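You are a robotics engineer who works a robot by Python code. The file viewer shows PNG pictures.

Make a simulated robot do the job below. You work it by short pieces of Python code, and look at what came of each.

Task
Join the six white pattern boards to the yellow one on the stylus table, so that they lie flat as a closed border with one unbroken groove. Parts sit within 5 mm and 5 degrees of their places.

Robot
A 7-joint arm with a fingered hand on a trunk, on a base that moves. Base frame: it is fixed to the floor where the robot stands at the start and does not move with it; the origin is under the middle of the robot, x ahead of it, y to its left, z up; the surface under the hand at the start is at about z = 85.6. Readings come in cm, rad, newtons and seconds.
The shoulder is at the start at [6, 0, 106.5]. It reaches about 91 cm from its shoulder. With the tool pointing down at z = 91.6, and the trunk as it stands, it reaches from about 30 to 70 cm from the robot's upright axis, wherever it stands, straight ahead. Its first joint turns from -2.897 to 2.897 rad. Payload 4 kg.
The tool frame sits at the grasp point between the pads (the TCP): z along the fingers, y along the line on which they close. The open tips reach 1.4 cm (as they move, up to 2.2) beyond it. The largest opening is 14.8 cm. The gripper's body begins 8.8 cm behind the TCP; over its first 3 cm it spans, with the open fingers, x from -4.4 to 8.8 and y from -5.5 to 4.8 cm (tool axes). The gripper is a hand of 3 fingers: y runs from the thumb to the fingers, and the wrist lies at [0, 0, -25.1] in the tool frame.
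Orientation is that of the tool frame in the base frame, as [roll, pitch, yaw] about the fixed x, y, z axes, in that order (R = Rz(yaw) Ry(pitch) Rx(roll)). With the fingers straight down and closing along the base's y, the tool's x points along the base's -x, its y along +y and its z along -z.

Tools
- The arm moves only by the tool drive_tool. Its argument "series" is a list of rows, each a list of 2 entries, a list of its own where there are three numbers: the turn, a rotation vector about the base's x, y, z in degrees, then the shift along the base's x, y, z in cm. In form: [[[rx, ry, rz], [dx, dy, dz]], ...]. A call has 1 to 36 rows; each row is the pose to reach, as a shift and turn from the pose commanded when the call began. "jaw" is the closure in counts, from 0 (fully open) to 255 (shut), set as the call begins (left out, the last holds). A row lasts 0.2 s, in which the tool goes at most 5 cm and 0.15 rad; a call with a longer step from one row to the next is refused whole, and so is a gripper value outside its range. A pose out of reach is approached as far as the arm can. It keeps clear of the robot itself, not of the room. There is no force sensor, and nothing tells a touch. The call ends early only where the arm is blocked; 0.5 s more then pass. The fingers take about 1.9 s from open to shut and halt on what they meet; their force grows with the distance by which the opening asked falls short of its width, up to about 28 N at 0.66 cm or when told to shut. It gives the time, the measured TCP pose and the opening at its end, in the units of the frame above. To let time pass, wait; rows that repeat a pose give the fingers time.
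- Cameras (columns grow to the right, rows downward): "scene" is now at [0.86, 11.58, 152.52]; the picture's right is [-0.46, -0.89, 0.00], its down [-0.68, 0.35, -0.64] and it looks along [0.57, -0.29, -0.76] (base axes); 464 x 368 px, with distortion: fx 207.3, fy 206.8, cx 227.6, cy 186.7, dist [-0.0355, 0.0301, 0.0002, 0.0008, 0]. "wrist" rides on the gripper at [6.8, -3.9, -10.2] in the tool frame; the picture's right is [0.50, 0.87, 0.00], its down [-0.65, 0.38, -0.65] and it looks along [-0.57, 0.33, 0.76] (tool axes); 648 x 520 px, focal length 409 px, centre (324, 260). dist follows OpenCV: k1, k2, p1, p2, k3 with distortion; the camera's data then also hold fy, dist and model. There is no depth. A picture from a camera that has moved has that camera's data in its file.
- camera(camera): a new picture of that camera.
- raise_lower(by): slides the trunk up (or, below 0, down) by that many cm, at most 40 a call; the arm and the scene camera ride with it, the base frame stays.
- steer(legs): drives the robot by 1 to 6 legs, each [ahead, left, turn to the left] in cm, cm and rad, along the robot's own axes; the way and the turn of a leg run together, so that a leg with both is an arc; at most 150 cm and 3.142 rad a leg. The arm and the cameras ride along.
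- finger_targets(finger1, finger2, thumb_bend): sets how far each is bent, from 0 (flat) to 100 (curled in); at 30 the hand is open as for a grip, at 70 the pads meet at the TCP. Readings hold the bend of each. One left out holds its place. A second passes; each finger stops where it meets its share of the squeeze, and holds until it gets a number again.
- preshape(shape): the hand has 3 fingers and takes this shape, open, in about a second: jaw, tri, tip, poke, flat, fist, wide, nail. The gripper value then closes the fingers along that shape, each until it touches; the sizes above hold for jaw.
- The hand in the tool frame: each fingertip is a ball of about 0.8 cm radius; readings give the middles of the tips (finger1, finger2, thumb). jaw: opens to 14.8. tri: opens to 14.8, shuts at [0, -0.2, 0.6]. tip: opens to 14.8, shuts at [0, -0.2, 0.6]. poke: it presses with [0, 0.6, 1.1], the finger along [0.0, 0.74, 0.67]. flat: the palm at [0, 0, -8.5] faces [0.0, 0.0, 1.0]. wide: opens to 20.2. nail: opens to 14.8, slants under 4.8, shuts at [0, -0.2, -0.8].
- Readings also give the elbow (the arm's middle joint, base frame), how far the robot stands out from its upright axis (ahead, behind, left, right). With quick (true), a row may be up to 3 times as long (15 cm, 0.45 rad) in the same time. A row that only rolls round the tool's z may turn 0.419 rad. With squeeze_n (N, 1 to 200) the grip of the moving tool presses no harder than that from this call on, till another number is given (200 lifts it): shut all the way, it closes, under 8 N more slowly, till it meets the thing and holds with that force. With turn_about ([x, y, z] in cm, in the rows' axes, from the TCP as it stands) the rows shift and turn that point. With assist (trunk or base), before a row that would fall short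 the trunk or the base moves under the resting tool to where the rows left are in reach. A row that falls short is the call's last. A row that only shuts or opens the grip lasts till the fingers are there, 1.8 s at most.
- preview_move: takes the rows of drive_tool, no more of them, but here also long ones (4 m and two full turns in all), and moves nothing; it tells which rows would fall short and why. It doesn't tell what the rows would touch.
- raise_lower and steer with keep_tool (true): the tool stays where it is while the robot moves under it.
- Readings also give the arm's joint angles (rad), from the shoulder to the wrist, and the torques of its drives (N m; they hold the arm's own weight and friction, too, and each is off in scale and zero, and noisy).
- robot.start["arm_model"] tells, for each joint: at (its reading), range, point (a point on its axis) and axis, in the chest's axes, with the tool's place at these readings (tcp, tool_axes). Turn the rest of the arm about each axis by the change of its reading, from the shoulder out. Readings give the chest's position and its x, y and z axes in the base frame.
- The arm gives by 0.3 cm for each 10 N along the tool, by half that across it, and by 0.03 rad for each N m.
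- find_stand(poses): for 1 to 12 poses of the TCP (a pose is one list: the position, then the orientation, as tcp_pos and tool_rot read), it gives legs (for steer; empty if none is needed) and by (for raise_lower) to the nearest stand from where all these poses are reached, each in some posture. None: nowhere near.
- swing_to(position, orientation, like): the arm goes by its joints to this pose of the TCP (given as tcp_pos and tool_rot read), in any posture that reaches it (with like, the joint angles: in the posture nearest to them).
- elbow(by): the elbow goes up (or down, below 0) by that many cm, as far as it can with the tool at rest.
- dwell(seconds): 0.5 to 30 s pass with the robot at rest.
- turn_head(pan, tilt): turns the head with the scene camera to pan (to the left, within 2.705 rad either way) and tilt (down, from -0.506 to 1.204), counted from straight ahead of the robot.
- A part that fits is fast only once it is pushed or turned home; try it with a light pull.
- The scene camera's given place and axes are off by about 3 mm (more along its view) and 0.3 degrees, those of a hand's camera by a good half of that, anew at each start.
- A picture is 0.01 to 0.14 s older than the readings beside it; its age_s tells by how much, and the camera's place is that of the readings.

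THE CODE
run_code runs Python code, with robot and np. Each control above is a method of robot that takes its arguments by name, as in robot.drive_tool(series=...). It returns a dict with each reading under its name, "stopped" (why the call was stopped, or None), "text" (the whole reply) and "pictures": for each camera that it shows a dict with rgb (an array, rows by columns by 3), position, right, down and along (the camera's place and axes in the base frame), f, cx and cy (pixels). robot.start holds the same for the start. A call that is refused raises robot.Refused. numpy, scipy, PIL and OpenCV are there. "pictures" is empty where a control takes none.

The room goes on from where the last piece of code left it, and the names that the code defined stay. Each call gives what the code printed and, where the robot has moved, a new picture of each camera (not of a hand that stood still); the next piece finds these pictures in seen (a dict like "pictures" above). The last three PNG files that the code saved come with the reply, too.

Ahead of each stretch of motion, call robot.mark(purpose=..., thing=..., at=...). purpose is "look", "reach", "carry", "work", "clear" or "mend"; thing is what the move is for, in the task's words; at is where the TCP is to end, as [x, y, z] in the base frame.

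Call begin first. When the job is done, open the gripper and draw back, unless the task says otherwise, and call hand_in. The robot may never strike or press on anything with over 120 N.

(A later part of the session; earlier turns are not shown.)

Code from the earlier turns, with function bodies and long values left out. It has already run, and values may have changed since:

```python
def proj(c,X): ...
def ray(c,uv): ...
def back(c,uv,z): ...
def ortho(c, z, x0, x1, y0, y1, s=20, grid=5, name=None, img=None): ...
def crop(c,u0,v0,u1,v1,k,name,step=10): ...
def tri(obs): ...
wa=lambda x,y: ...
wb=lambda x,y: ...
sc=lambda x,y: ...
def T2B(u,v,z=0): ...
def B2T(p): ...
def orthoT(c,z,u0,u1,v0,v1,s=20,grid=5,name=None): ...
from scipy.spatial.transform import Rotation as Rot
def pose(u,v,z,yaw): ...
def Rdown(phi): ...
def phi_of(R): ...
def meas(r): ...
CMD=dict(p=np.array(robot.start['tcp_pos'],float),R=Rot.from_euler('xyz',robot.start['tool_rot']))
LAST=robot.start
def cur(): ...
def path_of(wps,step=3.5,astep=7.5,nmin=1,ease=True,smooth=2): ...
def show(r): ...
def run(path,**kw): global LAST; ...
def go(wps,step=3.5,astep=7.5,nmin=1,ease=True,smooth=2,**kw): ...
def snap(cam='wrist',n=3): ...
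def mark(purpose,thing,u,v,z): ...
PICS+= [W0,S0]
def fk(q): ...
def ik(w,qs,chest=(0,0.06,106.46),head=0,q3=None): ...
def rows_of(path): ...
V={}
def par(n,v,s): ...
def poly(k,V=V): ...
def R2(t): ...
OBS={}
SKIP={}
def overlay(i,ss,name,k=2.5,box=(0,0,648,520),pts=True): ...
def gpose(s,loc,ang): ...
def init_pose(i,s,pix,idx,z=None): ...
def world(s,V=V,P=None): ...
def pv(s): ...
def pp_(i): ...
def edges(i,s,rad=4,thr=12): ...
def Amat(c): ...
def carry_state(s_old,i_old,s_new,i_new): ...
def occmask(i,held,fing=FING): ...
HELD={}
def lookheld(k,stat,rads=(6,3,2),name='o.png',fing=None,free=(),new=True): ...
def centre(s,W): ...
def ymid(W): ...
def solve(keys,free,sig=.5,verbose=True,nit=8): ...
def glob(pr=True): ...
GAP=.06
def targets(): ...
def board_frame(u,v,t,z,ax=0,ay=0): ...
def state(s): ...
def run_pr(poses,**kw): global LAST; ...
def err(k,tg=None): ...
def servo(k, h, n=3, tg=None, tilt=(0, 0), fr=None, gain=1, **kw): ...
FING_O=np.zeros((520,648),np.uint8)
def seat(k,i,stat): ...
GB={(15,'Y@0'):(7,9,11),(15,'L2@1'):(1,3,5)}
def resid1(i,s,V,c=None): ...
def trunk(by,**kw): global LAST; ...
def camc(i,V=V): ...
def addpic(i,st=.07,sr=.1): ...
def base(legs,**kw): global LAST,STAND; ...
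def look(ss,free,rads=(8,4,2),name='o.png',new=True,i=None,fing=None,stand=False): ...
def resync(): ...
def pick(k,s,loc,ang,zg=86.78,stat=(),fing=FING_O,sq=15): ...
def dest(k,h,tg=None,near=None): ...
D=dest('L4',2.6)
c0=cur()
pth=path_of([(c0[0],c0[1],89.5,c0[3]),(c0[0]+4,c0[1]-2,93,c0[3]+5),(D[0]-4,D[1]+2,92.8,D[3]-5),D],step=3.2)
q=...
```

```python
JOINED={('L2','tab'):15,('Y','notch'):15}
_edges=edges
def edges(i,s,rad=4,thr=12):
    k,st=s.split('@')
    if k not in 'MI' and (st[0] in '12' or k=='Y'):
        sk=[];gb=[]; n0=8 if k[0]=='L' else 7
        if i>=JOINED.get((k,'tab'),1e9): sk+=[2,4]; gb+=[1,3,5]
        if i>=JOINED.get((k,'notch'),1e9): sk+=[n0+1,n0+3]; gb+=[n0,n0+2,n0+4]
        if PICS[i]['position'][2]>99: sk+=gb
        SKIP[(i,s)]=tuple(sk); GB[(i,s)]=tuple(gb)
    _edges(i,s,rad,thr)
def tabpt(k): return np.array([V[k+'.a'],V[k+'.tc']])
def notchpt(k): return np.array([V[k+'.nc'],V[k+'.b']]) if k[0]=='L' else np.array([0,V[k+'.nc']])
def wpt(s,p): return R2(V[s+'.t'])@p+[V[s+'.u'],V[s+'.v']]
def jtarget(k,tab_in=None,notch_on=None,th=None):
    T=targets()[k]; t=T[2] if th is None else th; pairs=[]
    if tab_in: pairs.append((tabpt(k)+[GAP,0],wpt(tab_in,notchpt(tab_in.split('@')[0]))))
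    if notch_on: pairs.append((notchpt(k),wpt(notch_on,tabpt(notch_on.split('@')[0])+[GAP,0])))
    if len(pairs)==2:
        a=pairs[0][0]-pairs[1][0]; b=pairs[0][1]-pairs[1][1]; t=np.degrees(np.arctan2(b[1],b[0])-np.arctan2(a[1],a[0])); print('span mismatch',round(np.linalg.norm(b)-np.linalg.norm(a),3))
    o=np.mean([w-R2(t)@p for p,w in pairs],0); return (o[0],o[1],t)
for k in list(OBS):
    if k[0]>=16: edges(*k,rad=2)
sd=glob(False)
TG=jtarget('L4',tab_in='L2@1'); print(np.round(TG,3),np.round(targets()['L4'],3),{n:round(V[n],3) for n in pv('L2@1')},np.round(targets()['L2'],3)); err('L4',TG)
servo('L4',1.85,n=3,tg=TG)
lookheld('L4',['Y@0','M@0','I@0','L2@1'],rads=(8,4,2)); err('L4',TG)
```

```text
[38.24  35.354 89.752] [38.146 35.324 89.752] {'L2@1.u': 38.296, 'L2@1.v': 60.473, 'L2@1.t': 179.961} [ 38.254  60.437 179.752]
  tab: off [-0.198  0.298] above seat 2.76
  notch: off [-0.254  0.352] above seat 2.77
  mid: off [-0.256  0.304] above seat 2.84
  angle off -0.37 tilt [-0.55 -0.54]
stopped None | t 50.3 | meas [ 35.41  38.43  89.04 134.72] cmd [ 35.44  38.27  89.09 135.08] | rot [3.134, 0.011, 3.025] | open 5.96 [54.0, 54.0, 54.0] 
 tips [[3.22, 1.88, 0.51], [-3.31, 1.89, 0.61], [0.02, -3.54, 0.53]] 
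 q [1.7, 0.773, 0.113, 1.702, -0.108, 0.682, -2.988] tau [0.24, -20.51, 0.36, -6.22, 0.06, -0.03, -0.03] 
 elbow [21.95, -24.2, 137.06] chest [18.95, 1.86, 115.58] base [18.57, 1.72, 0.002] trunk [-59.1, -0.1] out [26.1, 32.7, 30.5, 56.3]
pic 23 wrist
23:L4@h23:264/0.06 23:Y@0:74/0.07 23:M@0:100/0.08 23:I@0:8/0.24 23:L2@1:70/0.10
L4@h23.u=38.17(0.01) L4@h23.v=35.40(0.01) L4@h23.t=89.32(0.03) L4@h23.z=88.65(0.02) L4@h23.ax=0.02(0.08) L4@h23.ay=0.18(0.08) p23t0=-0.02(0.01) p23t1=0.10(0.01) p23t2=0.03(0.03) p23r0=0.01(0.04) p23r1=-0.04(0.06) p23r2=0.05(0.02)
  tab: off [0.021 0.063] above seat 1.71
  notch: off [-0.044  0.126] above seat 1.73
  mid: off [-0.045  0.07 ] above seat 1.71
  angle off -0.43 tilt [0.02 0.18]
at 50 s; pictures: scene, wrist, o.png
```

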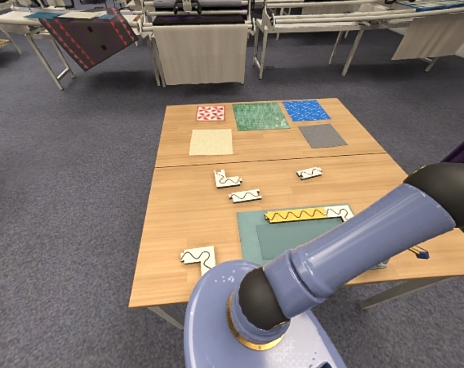

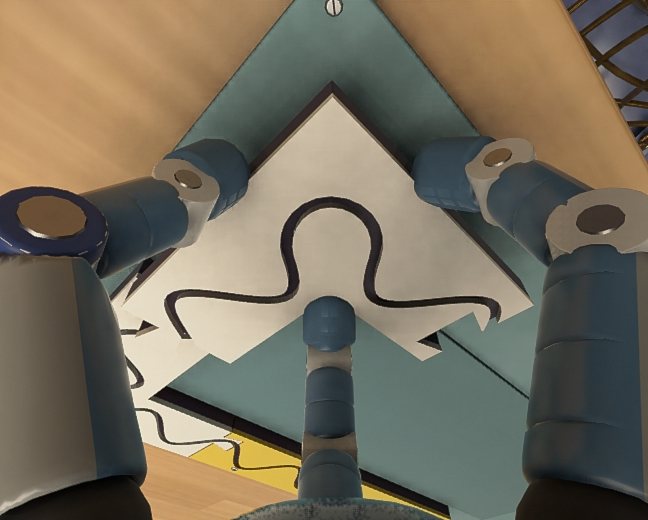

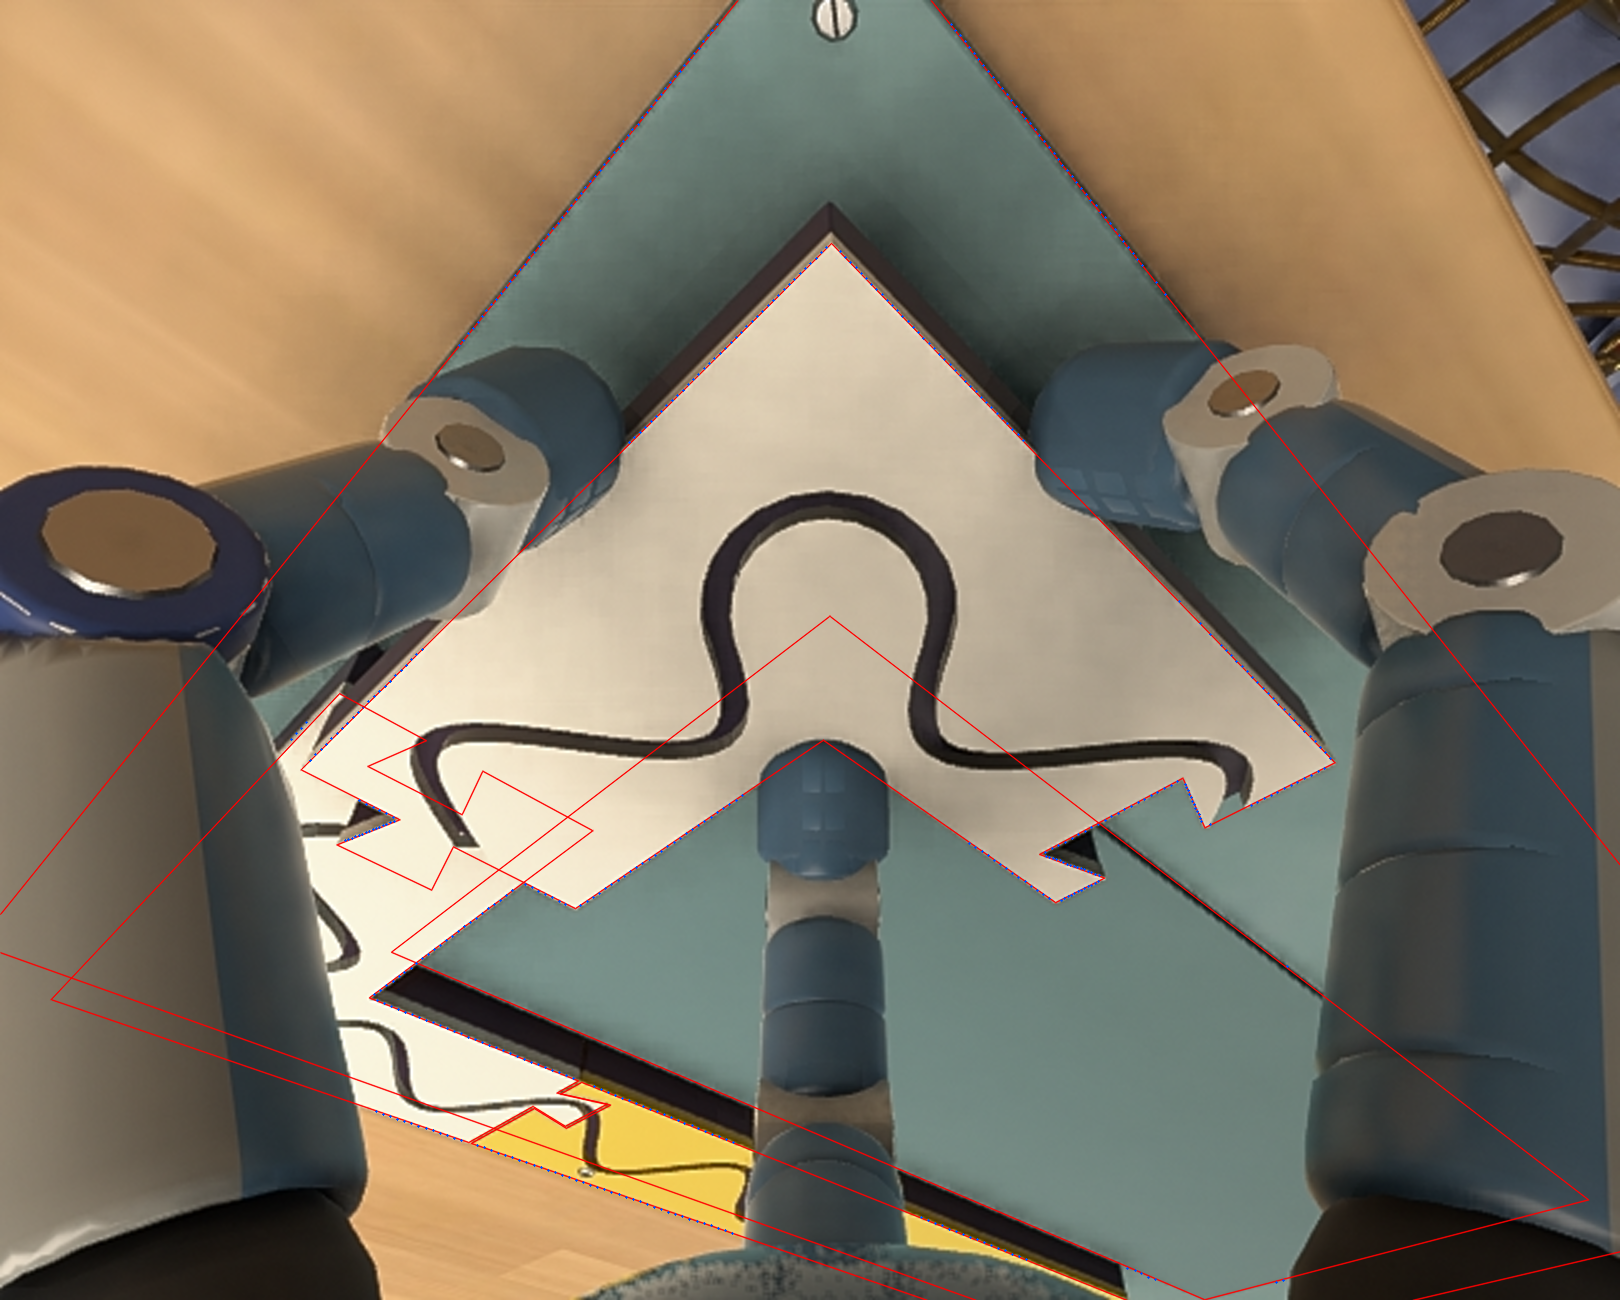

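```python
TG=jtarget('L4',tab_in='L2@1',th=targets()['L4'][2]-.05)
servo('L4',1.1,n=4,fr=1,tg=TG,tilt=(.02,.12))
lookheld('L4',['Y@0','M@0','I@0','L2@1'],rads=(8,4,2),name=None); err('L4',TG)
crop(PICS[-1],100,250,270,410,7,'a.png')
```

```text
stopped None | t 51.5 | meas [ 35.49  38.28  88.41 135.24] cmd [ 35.48  38.21  88.48 135.46] | rot [3.133, 0.01, 3.034] | open 5.97 [54.0, 54.0, 54.0] 
 tips [[3.22, 1.88, 0.51], [-3.16, 2.0, 0.63], [0.02, -3.54, 0.53]] 
 q [1.78, 0.798, 0.222, 1.696, -0.236, 0.682, -2.902] tau [0.43, -20.43, 0.82, -6.06, 0.07, 0.16, -0.02] 
 elbow [20.05, -24.29, 136.37] chest [18.95, 1.85, 115.57] base [18.57, 1.72, 0.002] trunk [-59.1, -0.1] out [26.1, 32.7, 30.5, 56.4]
pic 24 wrist
24:L4@h24:272/0.05 24:Y@0:83/0.10 24:M@0:95/0.08 24:I@0:1/0.07 24:L2@1:96/0.16
L4@h24.u=38.35(0.01) L4@h24.v=35.35(0.01) L4@h24.t=90.53(0.03) L4@h24.z=88.00(0.02) L4@h24.ax=0.17(0.08) L4@h24.ay=0.06(0.08) p24t0=-0.03(0.01) p24t1=-0.04(0.02) p24t2=-0.03(0.02) p24r0=-0.01(0.06) p24r1=-0.13(0.05) p24r2=-0.01(0.02)
  tab: off [-0.051 -0.033] above seat 1.09
  notch: off [ 0.075 -0.151] above seat 1.07
  mid: off [ 0.078 -0.044] above seat 1.06
  angle off 0.83 tilt [0.17 0.06]
at 51 s; pictures: scene, wrist, a.png
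```

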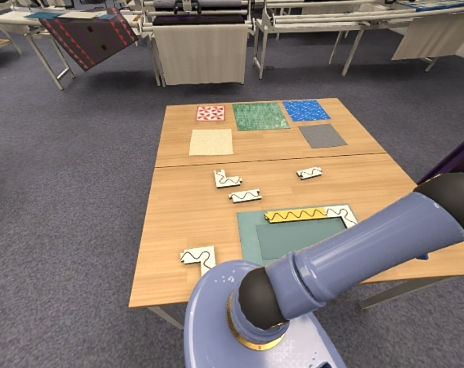

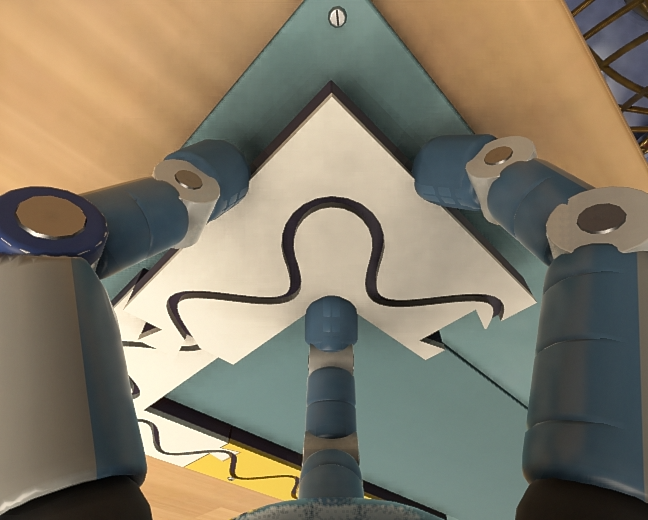

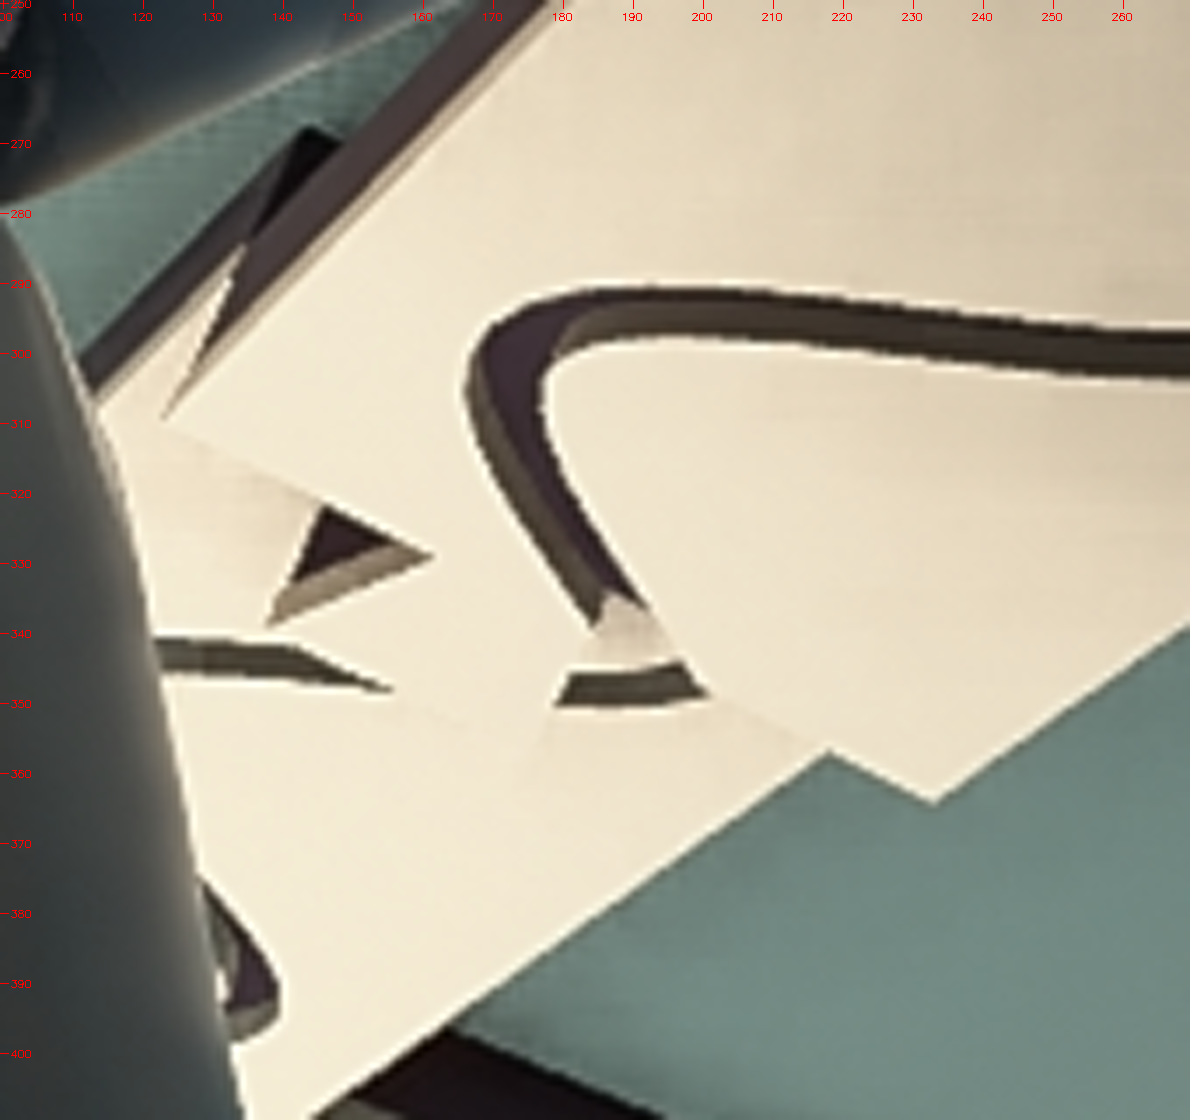

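```python
def servo2(k,h,tg,n=4,fr=2,yaw=.4,tl=.5,extra=(0,0),**kw):
    st=state(HELD[k][0]); o0,R0=board_frame(*st); o1,R1=board_frame(*tg,V['zY']+h)
    rv=(R1*R0.inv()).as_rotvec()*[tl,tl,yaw]; d=o1-o0+T2B(*extra); poses=[]
    for j in range(1,n+1):
        a=j/n; b=min(1,j/fr); D=Rot.from_rotvec(rv*b)
        poses.append((o0+d*[b,b,a]+D.apply(CMD['p']-o0),D*CMD['R']))
    return run_pr(poses,**kw)
def fork(s,new,sp=.05,st=.3):
    for n in 'uvt': par(new+'.'+n,V[s+'.'+n],sp if n!='t' else st)
servo2('L4',.12,TG,n=4,fr=2,extra=(-.02,0))
fork('L2@1','L2@1b')
lookheld('L4',['Y@0','M@0','I@0','L2@1b'],rads=(8,4,2),free=['L2@1b']); err('L4',TG)
crop(PICS[-1],100,250,270,410,7,'a.png')
```

```text
stopped None | t 52.5 | meas [ 35.4   38.34  87.42 135.24] cmd [ 35.38  38.25  87.53 135.13] | rot [3.133, 0.01, 3.034] | open 5.95 [54.0, 54.0, 54.0] 
 tips [[3.22, 1.88, 0.51], [-3.16, 2.0, 0.63], [0.02, -3.54, 0.53]] 
 q [1.845, 0.829, 0.311, 1.696, -0.353, 0.681, -2.815] tau [0.28, -21.72, 1.27, -5.27, -0.01, 0.17, 0.05] 
 elbow [18.46, -24.6, 135.68] chest [18.94, 1.84, 115.55] base [18.57, 1.72, 0.002] trunk [-59.1, -0.1] out [26.1, 32.7, 30.5, 56.4]
pic 25 wrist
25:L4@h25:262/0.05 25:Y@0:54/0.10 25:M@0:95/0.10 25:I@0:1/1.75 25:L2@1b:96/0.09
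L4@h25.u=38.29(0.01) L4@h25.v=35.36(0.01) L4@h25.t=90.28(0.04) L4@h25.z=87.07(0.03) L4@h25.ax=0.02(0.09) L4@h25.ay=0.19(0.12) p25t0=0.04(0.01) p25t1=0.12(0.02) p25t2=0.01(0.03) p25r0=0.08(0.09) p25r1=-0.13(0.06) p25r2=-0.20(0.04) L2@1b.u=38.27(0.02) L2@1b.v=60.47(0.02) L2@1b.t=180.00(0.09)
  tab: off [-0.065 -0.011] above seat 0.13
  notch: off [ 0.023 -0.094] above seat 0.16
  mid: off [ 0.025 -0.019] above seat 0.13
  angle off 0.57 tilt [0.02 0.19]
at 53 s; pictures: scene, wrist, o.png, a.png
```

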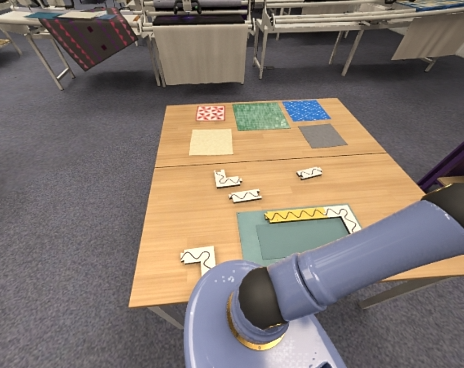

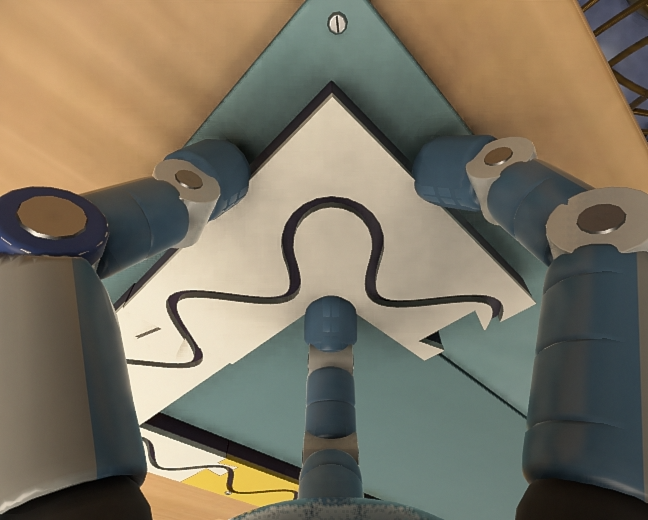

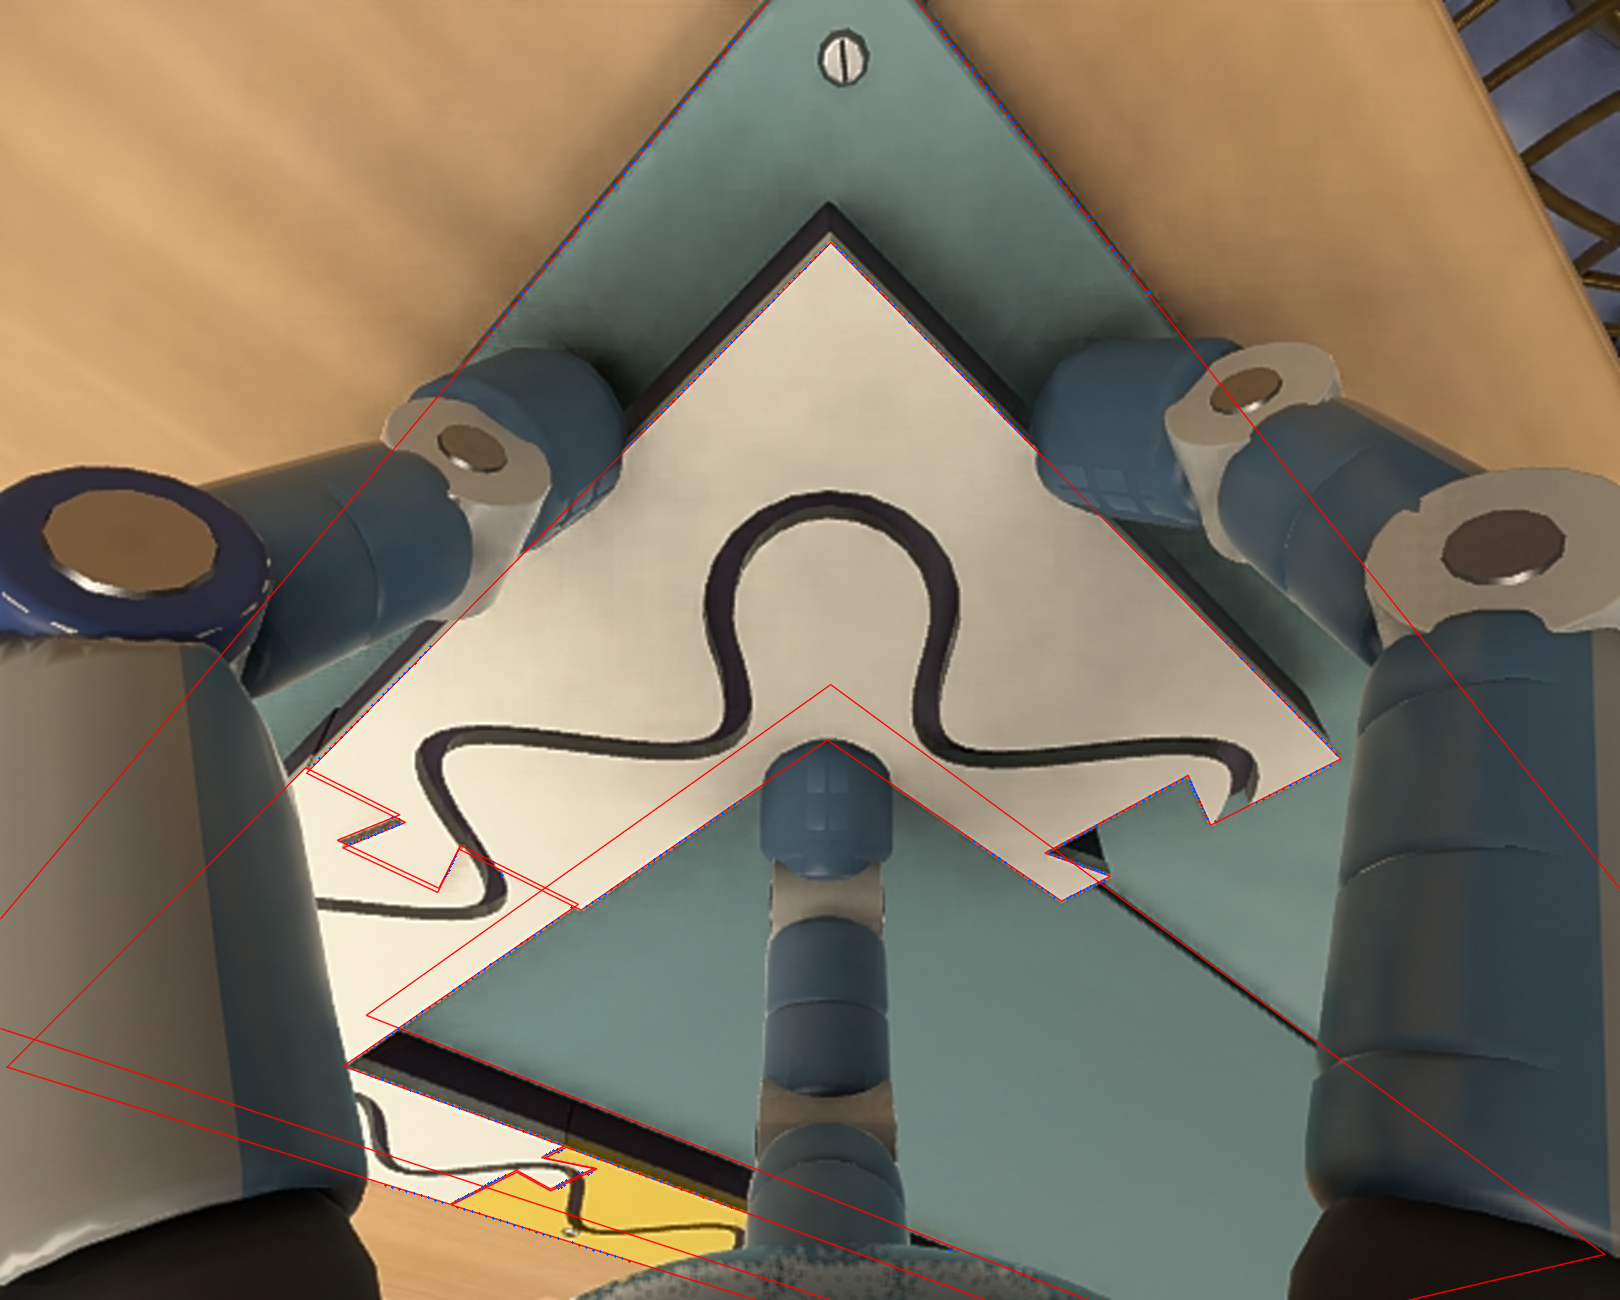

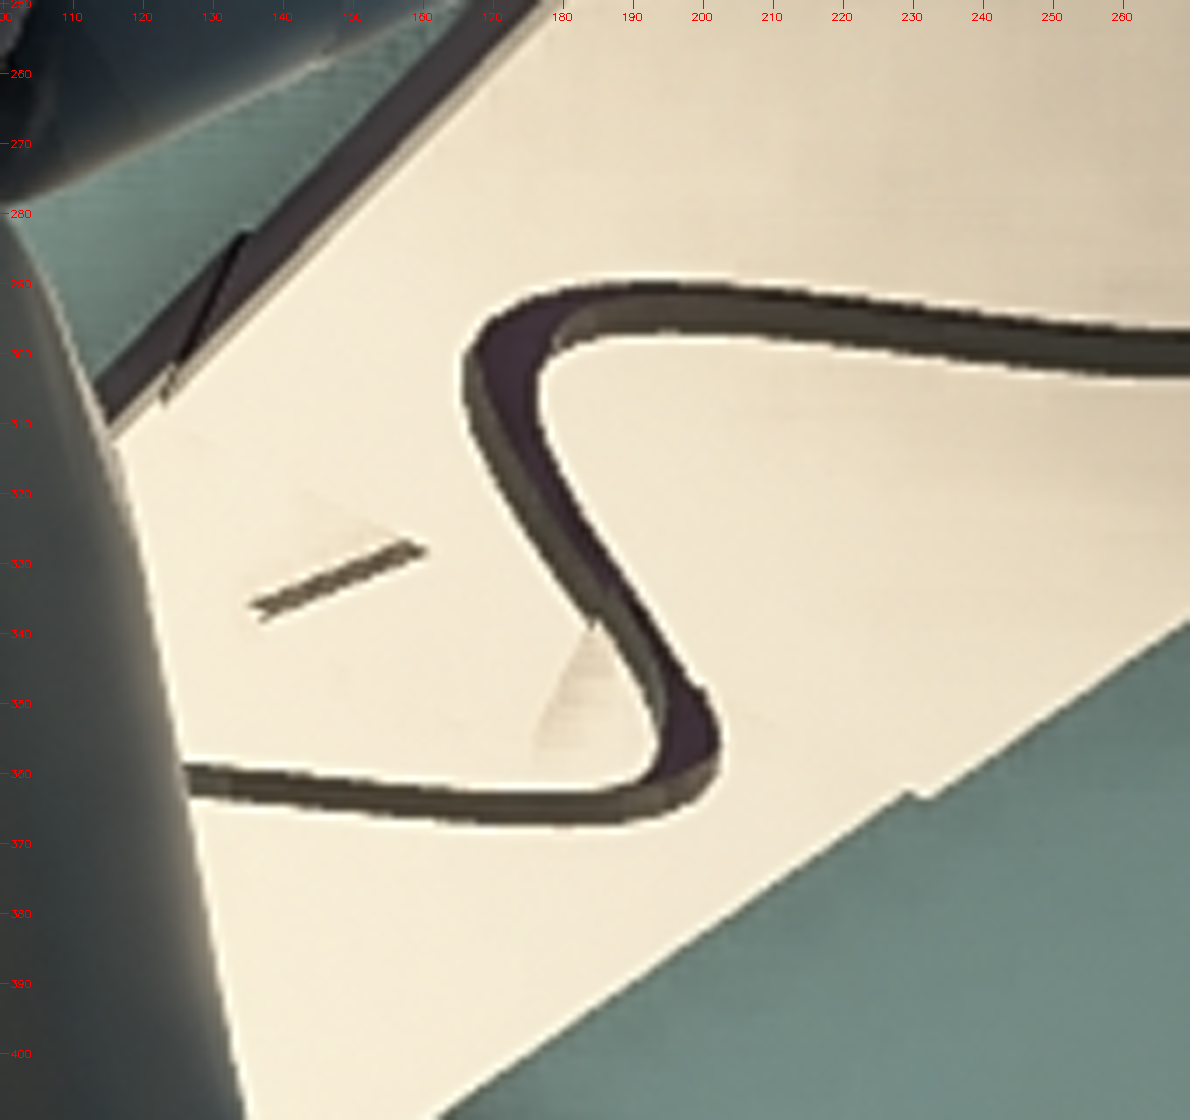

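```python
D_=Rot.from_euler('z',-.25,degrees=True)
p=CMD['p']+T2B(-.13,-.01)
run_pr([(p,D_*CMD['R']),(p+[0,0,-.06],D_*CMD['R'])])
lookheld('L4',['Y@0','M@0','I@0','L2@1b'],rads=(8,4,2),name=None); err('L4',targets()['L4'])
mark('clear','white corner board',*cur()[:2],93)
run_pr([(CMD['p']+[0,0,.08],CMD['R'])],jaw=105)
fork('L2@1b','L2@1c')
JOINED[('L4','tab')]=JOINED[('L2','notch')]=len(PICS)
s,i=lookheld('L4',['Y@0','M@0','I@0','L2@1c'],rads=(8,4,2),fing=FING_O,free=['L2@1c']); err('L4',targets()['L4'])
crop(PICS[-1],90,250,270,410,7,'a.png')
```

```text
stopped None | t 53.2 | meas [ 35.22  38.22  87.41 134.66] cmd [ 35.25  38.24  87.47 134.88] | rot [3.132, 0.006, 3.024] | open 5.9 [54.0, 54.0, 54.0] 
 tips [[3.18, 2.01, 0.55], [-3.32, 1.94, 0.57], [0.02, -3.54, 0.53]] 
 q [1.876, 0.836, 0.356, 1.703, -0.408, 0.684, -2.761] tau [0.31, -20.41, 1.52, -5.63, 0.05, 0.16, -0.06] 
 elbow [17.86, -24.66, 135.88] chest [18.93, 1.85, 115.59] base [18.57, 1.72, 0.002] trunk [-59.1, -0.1] out [26.1, 32.7, 30.5, 56.2]
pic 26 wrist
26:L4@h26:261/0.06 26:Y@0:43/0.07 26:M@0:97/0.08 26:I@0:1/1.70 26:L2@1b:93/0.20
L4@h26.u=38.06(0.01) L4@h26.v=35.31(0.01) L4@h26.t=89.20(0.03) L4@h26.z=86.98(0.02) L4@h26.ax=-0.00(0.08) L4@h26.ay=0.24(0.11) p26t0=0.02(0.01) p26t1=0.08(0.02) p26t2=-0.12(0.02) p26r0=0.02(0.07) p26r1=-0.20(0.05) p26r2=-0.20(0.02)
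  tab: off [0.028 0.01 ] above seat 0.04
  notch: off [-0.055  0.09 ] above seat 0.08
  mid: off [-0.058  0.019] above seat 0.05
  angle off -0.55 tilt [-0.    0.24]
stopped None | t 54.5 | meas [ 35.17  38.32  87.43 134.66] cmd [ 35.25  38.24  87.55 134.88] | rot [3.132, 0.008, 3.024] | open 8.58 [47.0, 46.0, 47.0] 
 tips [[4.35, 2.66, 0.54], [-4.57, 2.63, 0.53], [-0.04, -5.02, 0.58]] 
 q [1.878, 0.834, 0.358, 1.702, -0.405, 0.686, -2.765] tau [-0.05, -19.94, 1.16, -5.24, 0.01, 0.07, 0.03] 
 elbow [17.71, -24.41, 135.62] chest [18.95, 1.86, 115.59] base [18.57, 1.72, 0.002] trunk [-59.1, -0.1] out [26.1, 32.7, 30.5, 56.8]
pic 27 wrist
27:L4@h27:393/0.06 27:Y@0:57/0.11 27:M@0:107/0.10 27:I@0:1/1.47 27:L2@1c:114/0.07
L4@h27.u=38.07(0.00) L4@h27.v=35.36(0.00) L4@h27.t=89.54(0.03) L4@h27.z=86.91(0.02) L4@h27.ax=-0.04(0.08) L4@h27.ay=0.11(0.10) p27t0=0.01(0.01) p27t1=0.12(0.02) p27t2=-0.01(0.03) p27r0=0.06(0.08) p27r1=-0.01(0.05) p27r2=-0.00(0.03) L2@1c.u=38.21(0.02) L2@1c.v=60.46(0.02) L2@1c.t=179.89(0.07)
  tab: off [-0.031  0.044] above seat -0.03
  notch: off [-0.063  0.075] above seat -0.01
  mid: off [-0.064  0.048] above seat -0.02
  angle off -0.21 tilt [-0.04  0.11]
at 55 s; pictures: scene, wrist, o.png, a.png
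```

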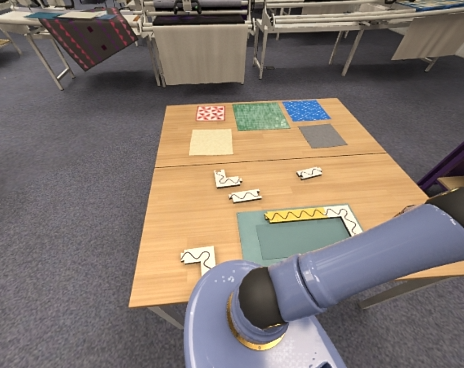

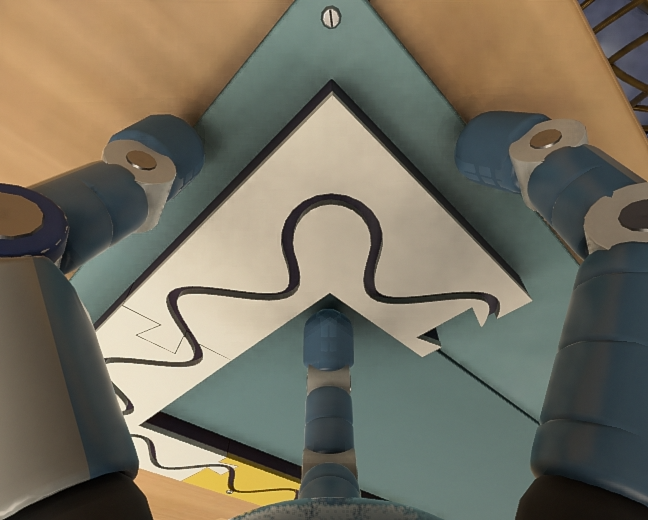

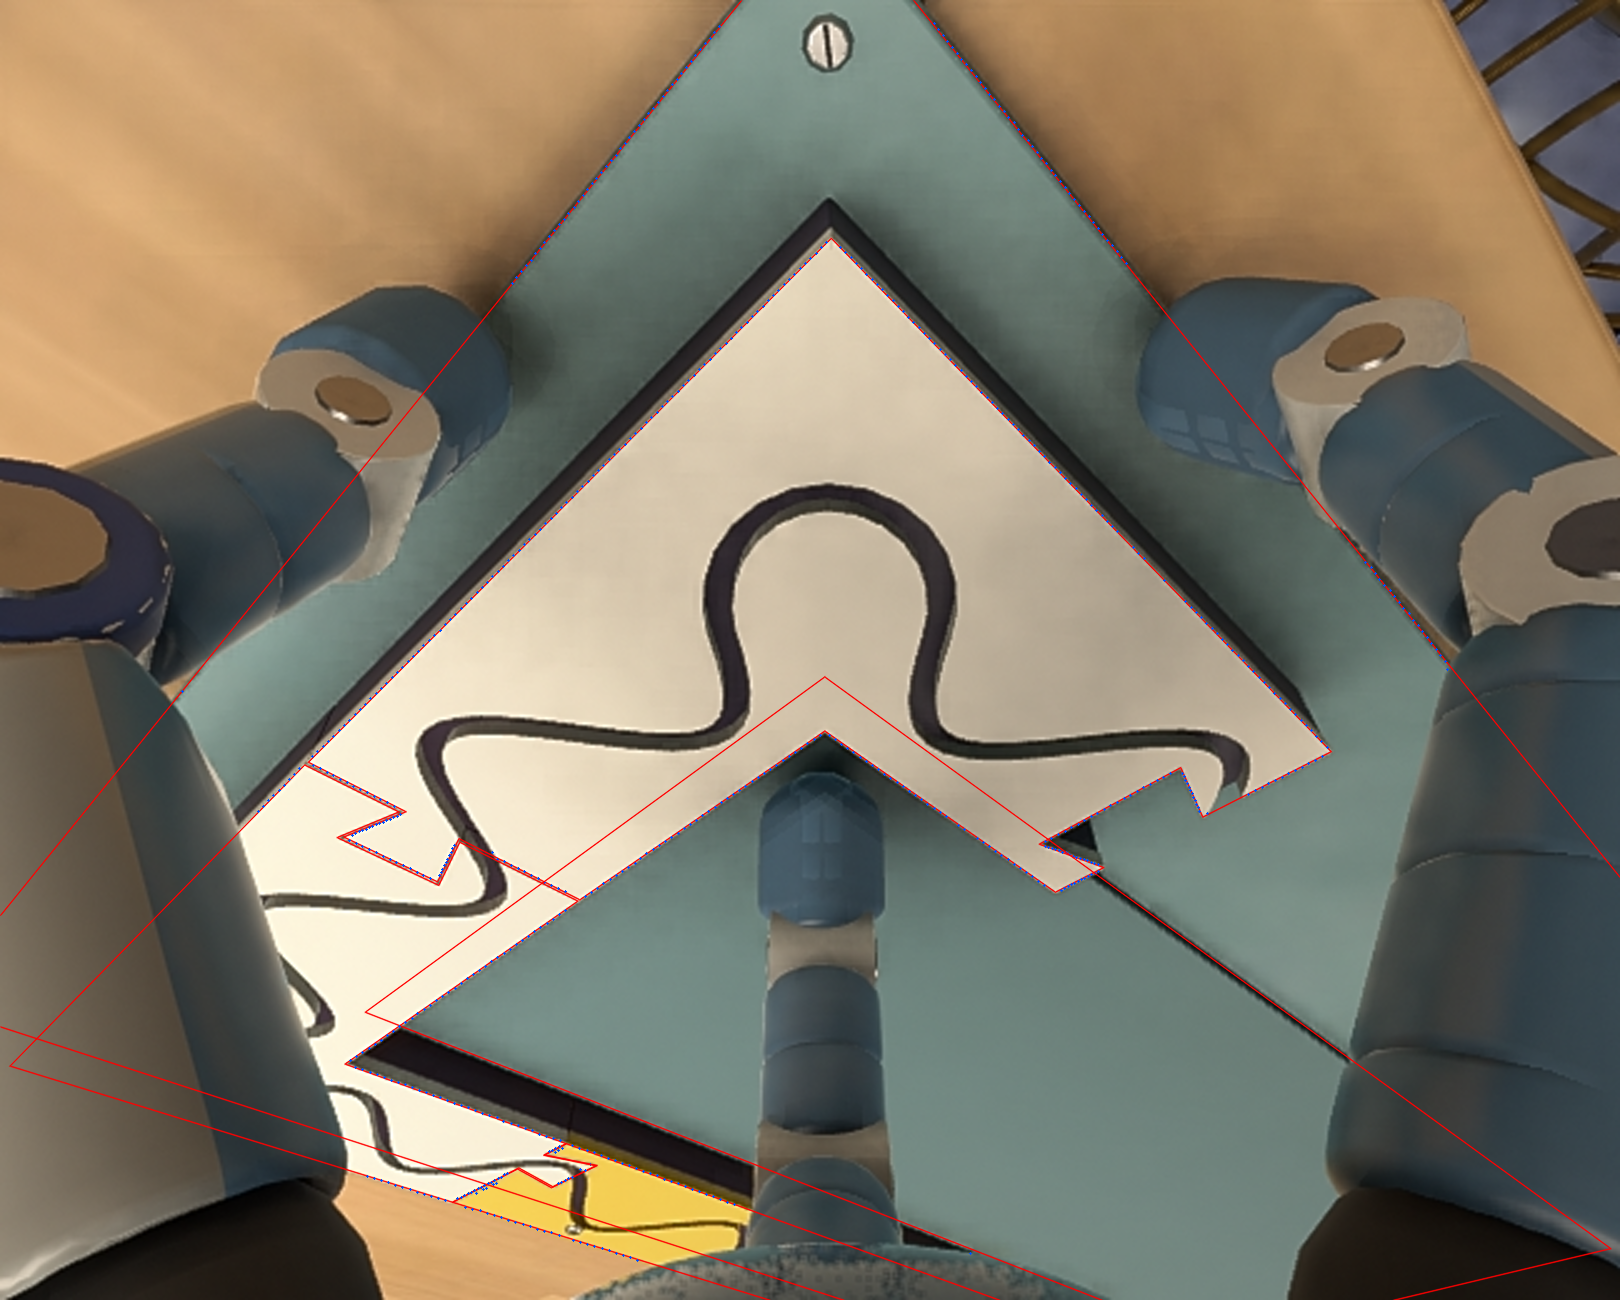

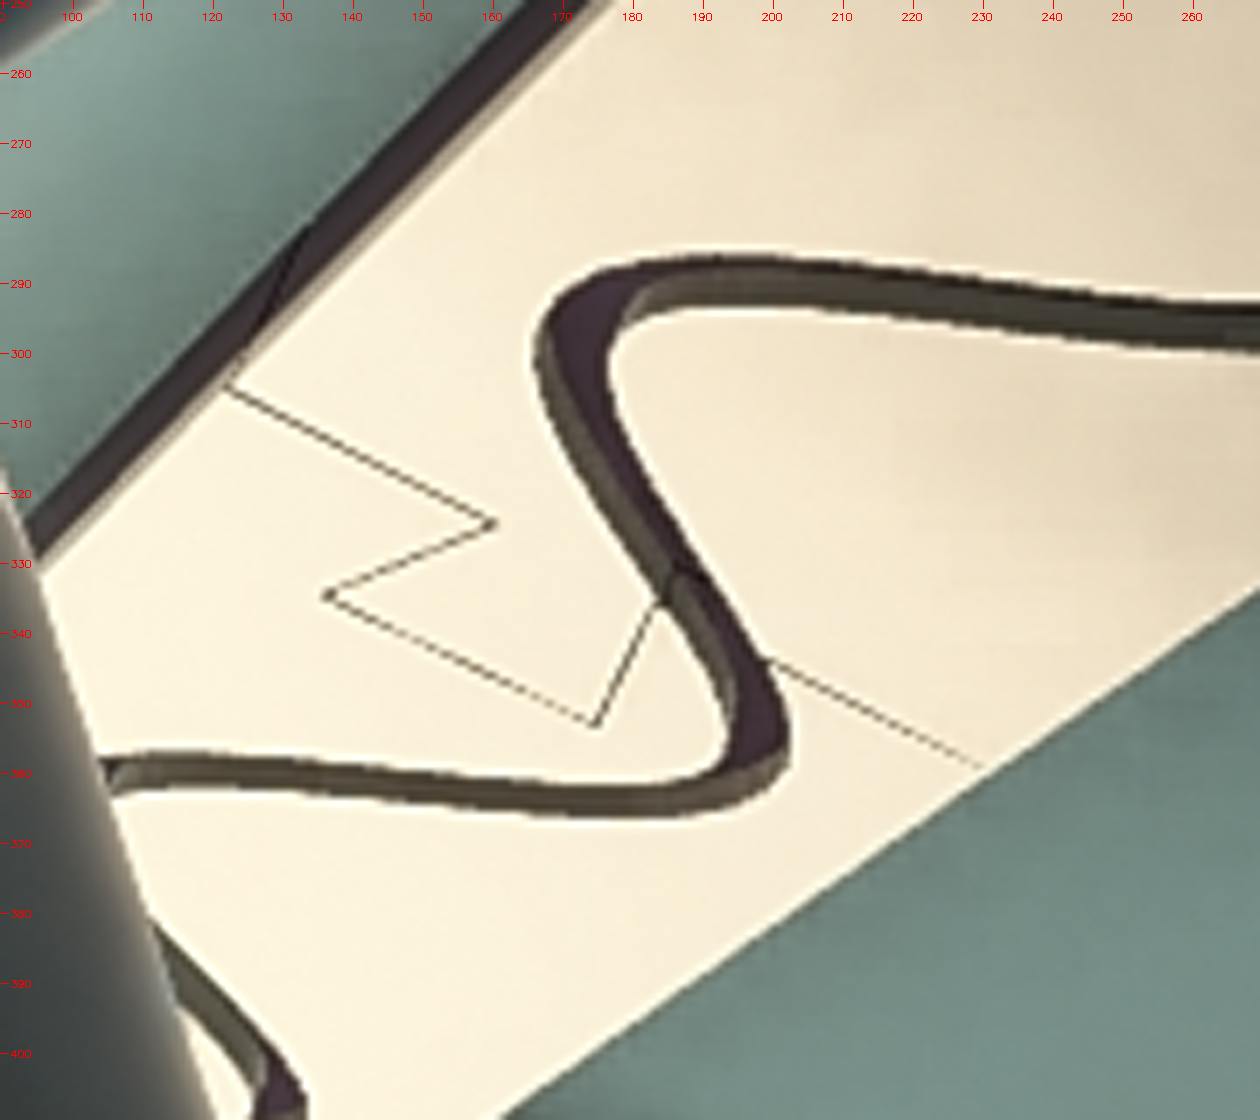

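```python
seat('L4',27,['Y@0','M@0','I@0','L2@1c'])
sd=glob(); GAP=.04
print({n:round(V[n],3) for n in pv('L4@1')+pv('L2@1c')},np.round(targets()['L4'],3))
u,v,ph=gpose('L3@0',(3.17,3.17),45); c0=cur()
pth=path_of([(c0[0],c0[1],90.5,c0[3]),(c0[0]-4,c0[1]+4,95,c0[3]-8),(u+2,v-2,96,ph+3),(u,v,93,ph)],step=3.6)
t=robot.preview_move(series=rows_of(pth))['text']; print(len(pth),t)
if t.startswith('every'):
    mark('reach','white corner board',u,v,86.8)
    r=run(pth,jaw=95)
    fork('L3@0','L3@0b',1,5); look(['L3@0b'],['L3@0b'],fing=FING_O)
```

```text
ct0=-0.14(0.03) cr0=-0.18(0.03) ct1=-0.17(0.07) cr1=-0.18(0.04) ct2=-0.05(0.09) cr2=0.15(0.04) zW=86.33(0.11) zY=86.93(0.11) zM=85.47(0.11) zI=85.73(0.11) w=5.19 d=1.32 nd=1.32 fl=0.79 bias=0.19 Y@0.u=27.20 Y@0.v=60.48 Y@0.t=179.74(0.05) Y.a=24.93 Y.b=0.00(0.50) Y.tc=1.99 Y.te=2.79 Y.nc=3.67 Y.ne=1.98(0.04) L3.a=11.37 L3.b=11.02 L3.tc=2.89(0.03) L3.te=1.97(0.06) L3.nc=1.99 L3.ne=2.94(0.04) L1.a=11.07 L1.b=13.77(0.03) L1.tc=2.61(0.06) L1.te=3.29(0.11) L1.nc=3.16(0.05) L1.ne=2.43(0.09) S1.a=13.23 S1.b=0.00(0.50) S1.tc=1.59 S1.te=2.10(0.03) S1.nc=2.59 S1.ne=3.39 S2.a=11.90(0.50) S2.b=0.00(0.50) S2.tc=3.10(0.30) S2.te=2.80(0.30) S2.nc=1.80(0.30) S2.ne=2.50(0.30) L4.a=11.34 L4.b=11.04 L4.tc=2.19 L4.te=1.78 L4.nc=3.19 L4.ne=2.72 L2.a=11.05 L2.b=13.74 L2.tc=3.69 L2.te=1.89 L2.nc=2.19 L2.ne=1.92 M@0.u=-10.82(0.03) M@0.v=33.63(0.03) M@0.t=-0.26(0.05) M.a=50.88(0.04) M.b=28.90 I@0.u=-3.67 I@0.v=40.70 I@0.t=-0.26(0.05) I.a=36.64(0.03) I.b=14.68 gb=-0.45(0.05) cs1_0=0.01(0.06) cs1_1=0.01(0.04) cs1_2=0.00(0.05)
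{'L4@1.u': 38.11, 'L4@1.v': 35.328, 'L4@1.t': 89.517, 'L2@1c.u': 38.23, 'L2@1c.v': 60.487, 'L2@1c.t': 179.938} [38.169 35.296 89.744]
22 every row is in reach
fingertips at the last pose, as now bent (base frame): [[83.5, -10.9, 92.3], [83.0, -19.8, 92.3], [75.5, -14.9, 92.3]]
stopped None | t 59.5 | meas [-15.31  80.42  92.96  48.49] cmd [-15.24  80.48  93.    48.62] | rot [3.14, -0.005, 1.52] | open 9.19 [45.0, 45.0, 45.0] 
 tips [[4.67, 2.72, 0.6], [-4.72, 2.72, 0.64], [0.05, -5.52, 0.63]] 
 q [0.356, 0.932, 0.105, 1.222, -0.096, 0.991, -0.19] tau [0.06, -23.26, 0.58, -6.64, 0.09, 0.09, -0.04] 
 elbow [52.42, -8.16, 132.62] chest [18.95, 1.87, 115.63] base [18.56, 1.72, 0.002] trunk [-59.1, -0.1] out [66.8, 32.7, 30.5, 27.9]
pic 28 wrist
28:L3@0b:336/0.09
L3@0b.u=-18.21 L3@0b.v=77.14 L3@0b.t=3.56 p28t0=-0.00 p28t1=-0.00 p28t2=0.07 p28r0=-0.10 p28r1=0.20 p28r2=0.00
at 59 s; pictures: scene, wrist, o.png
```

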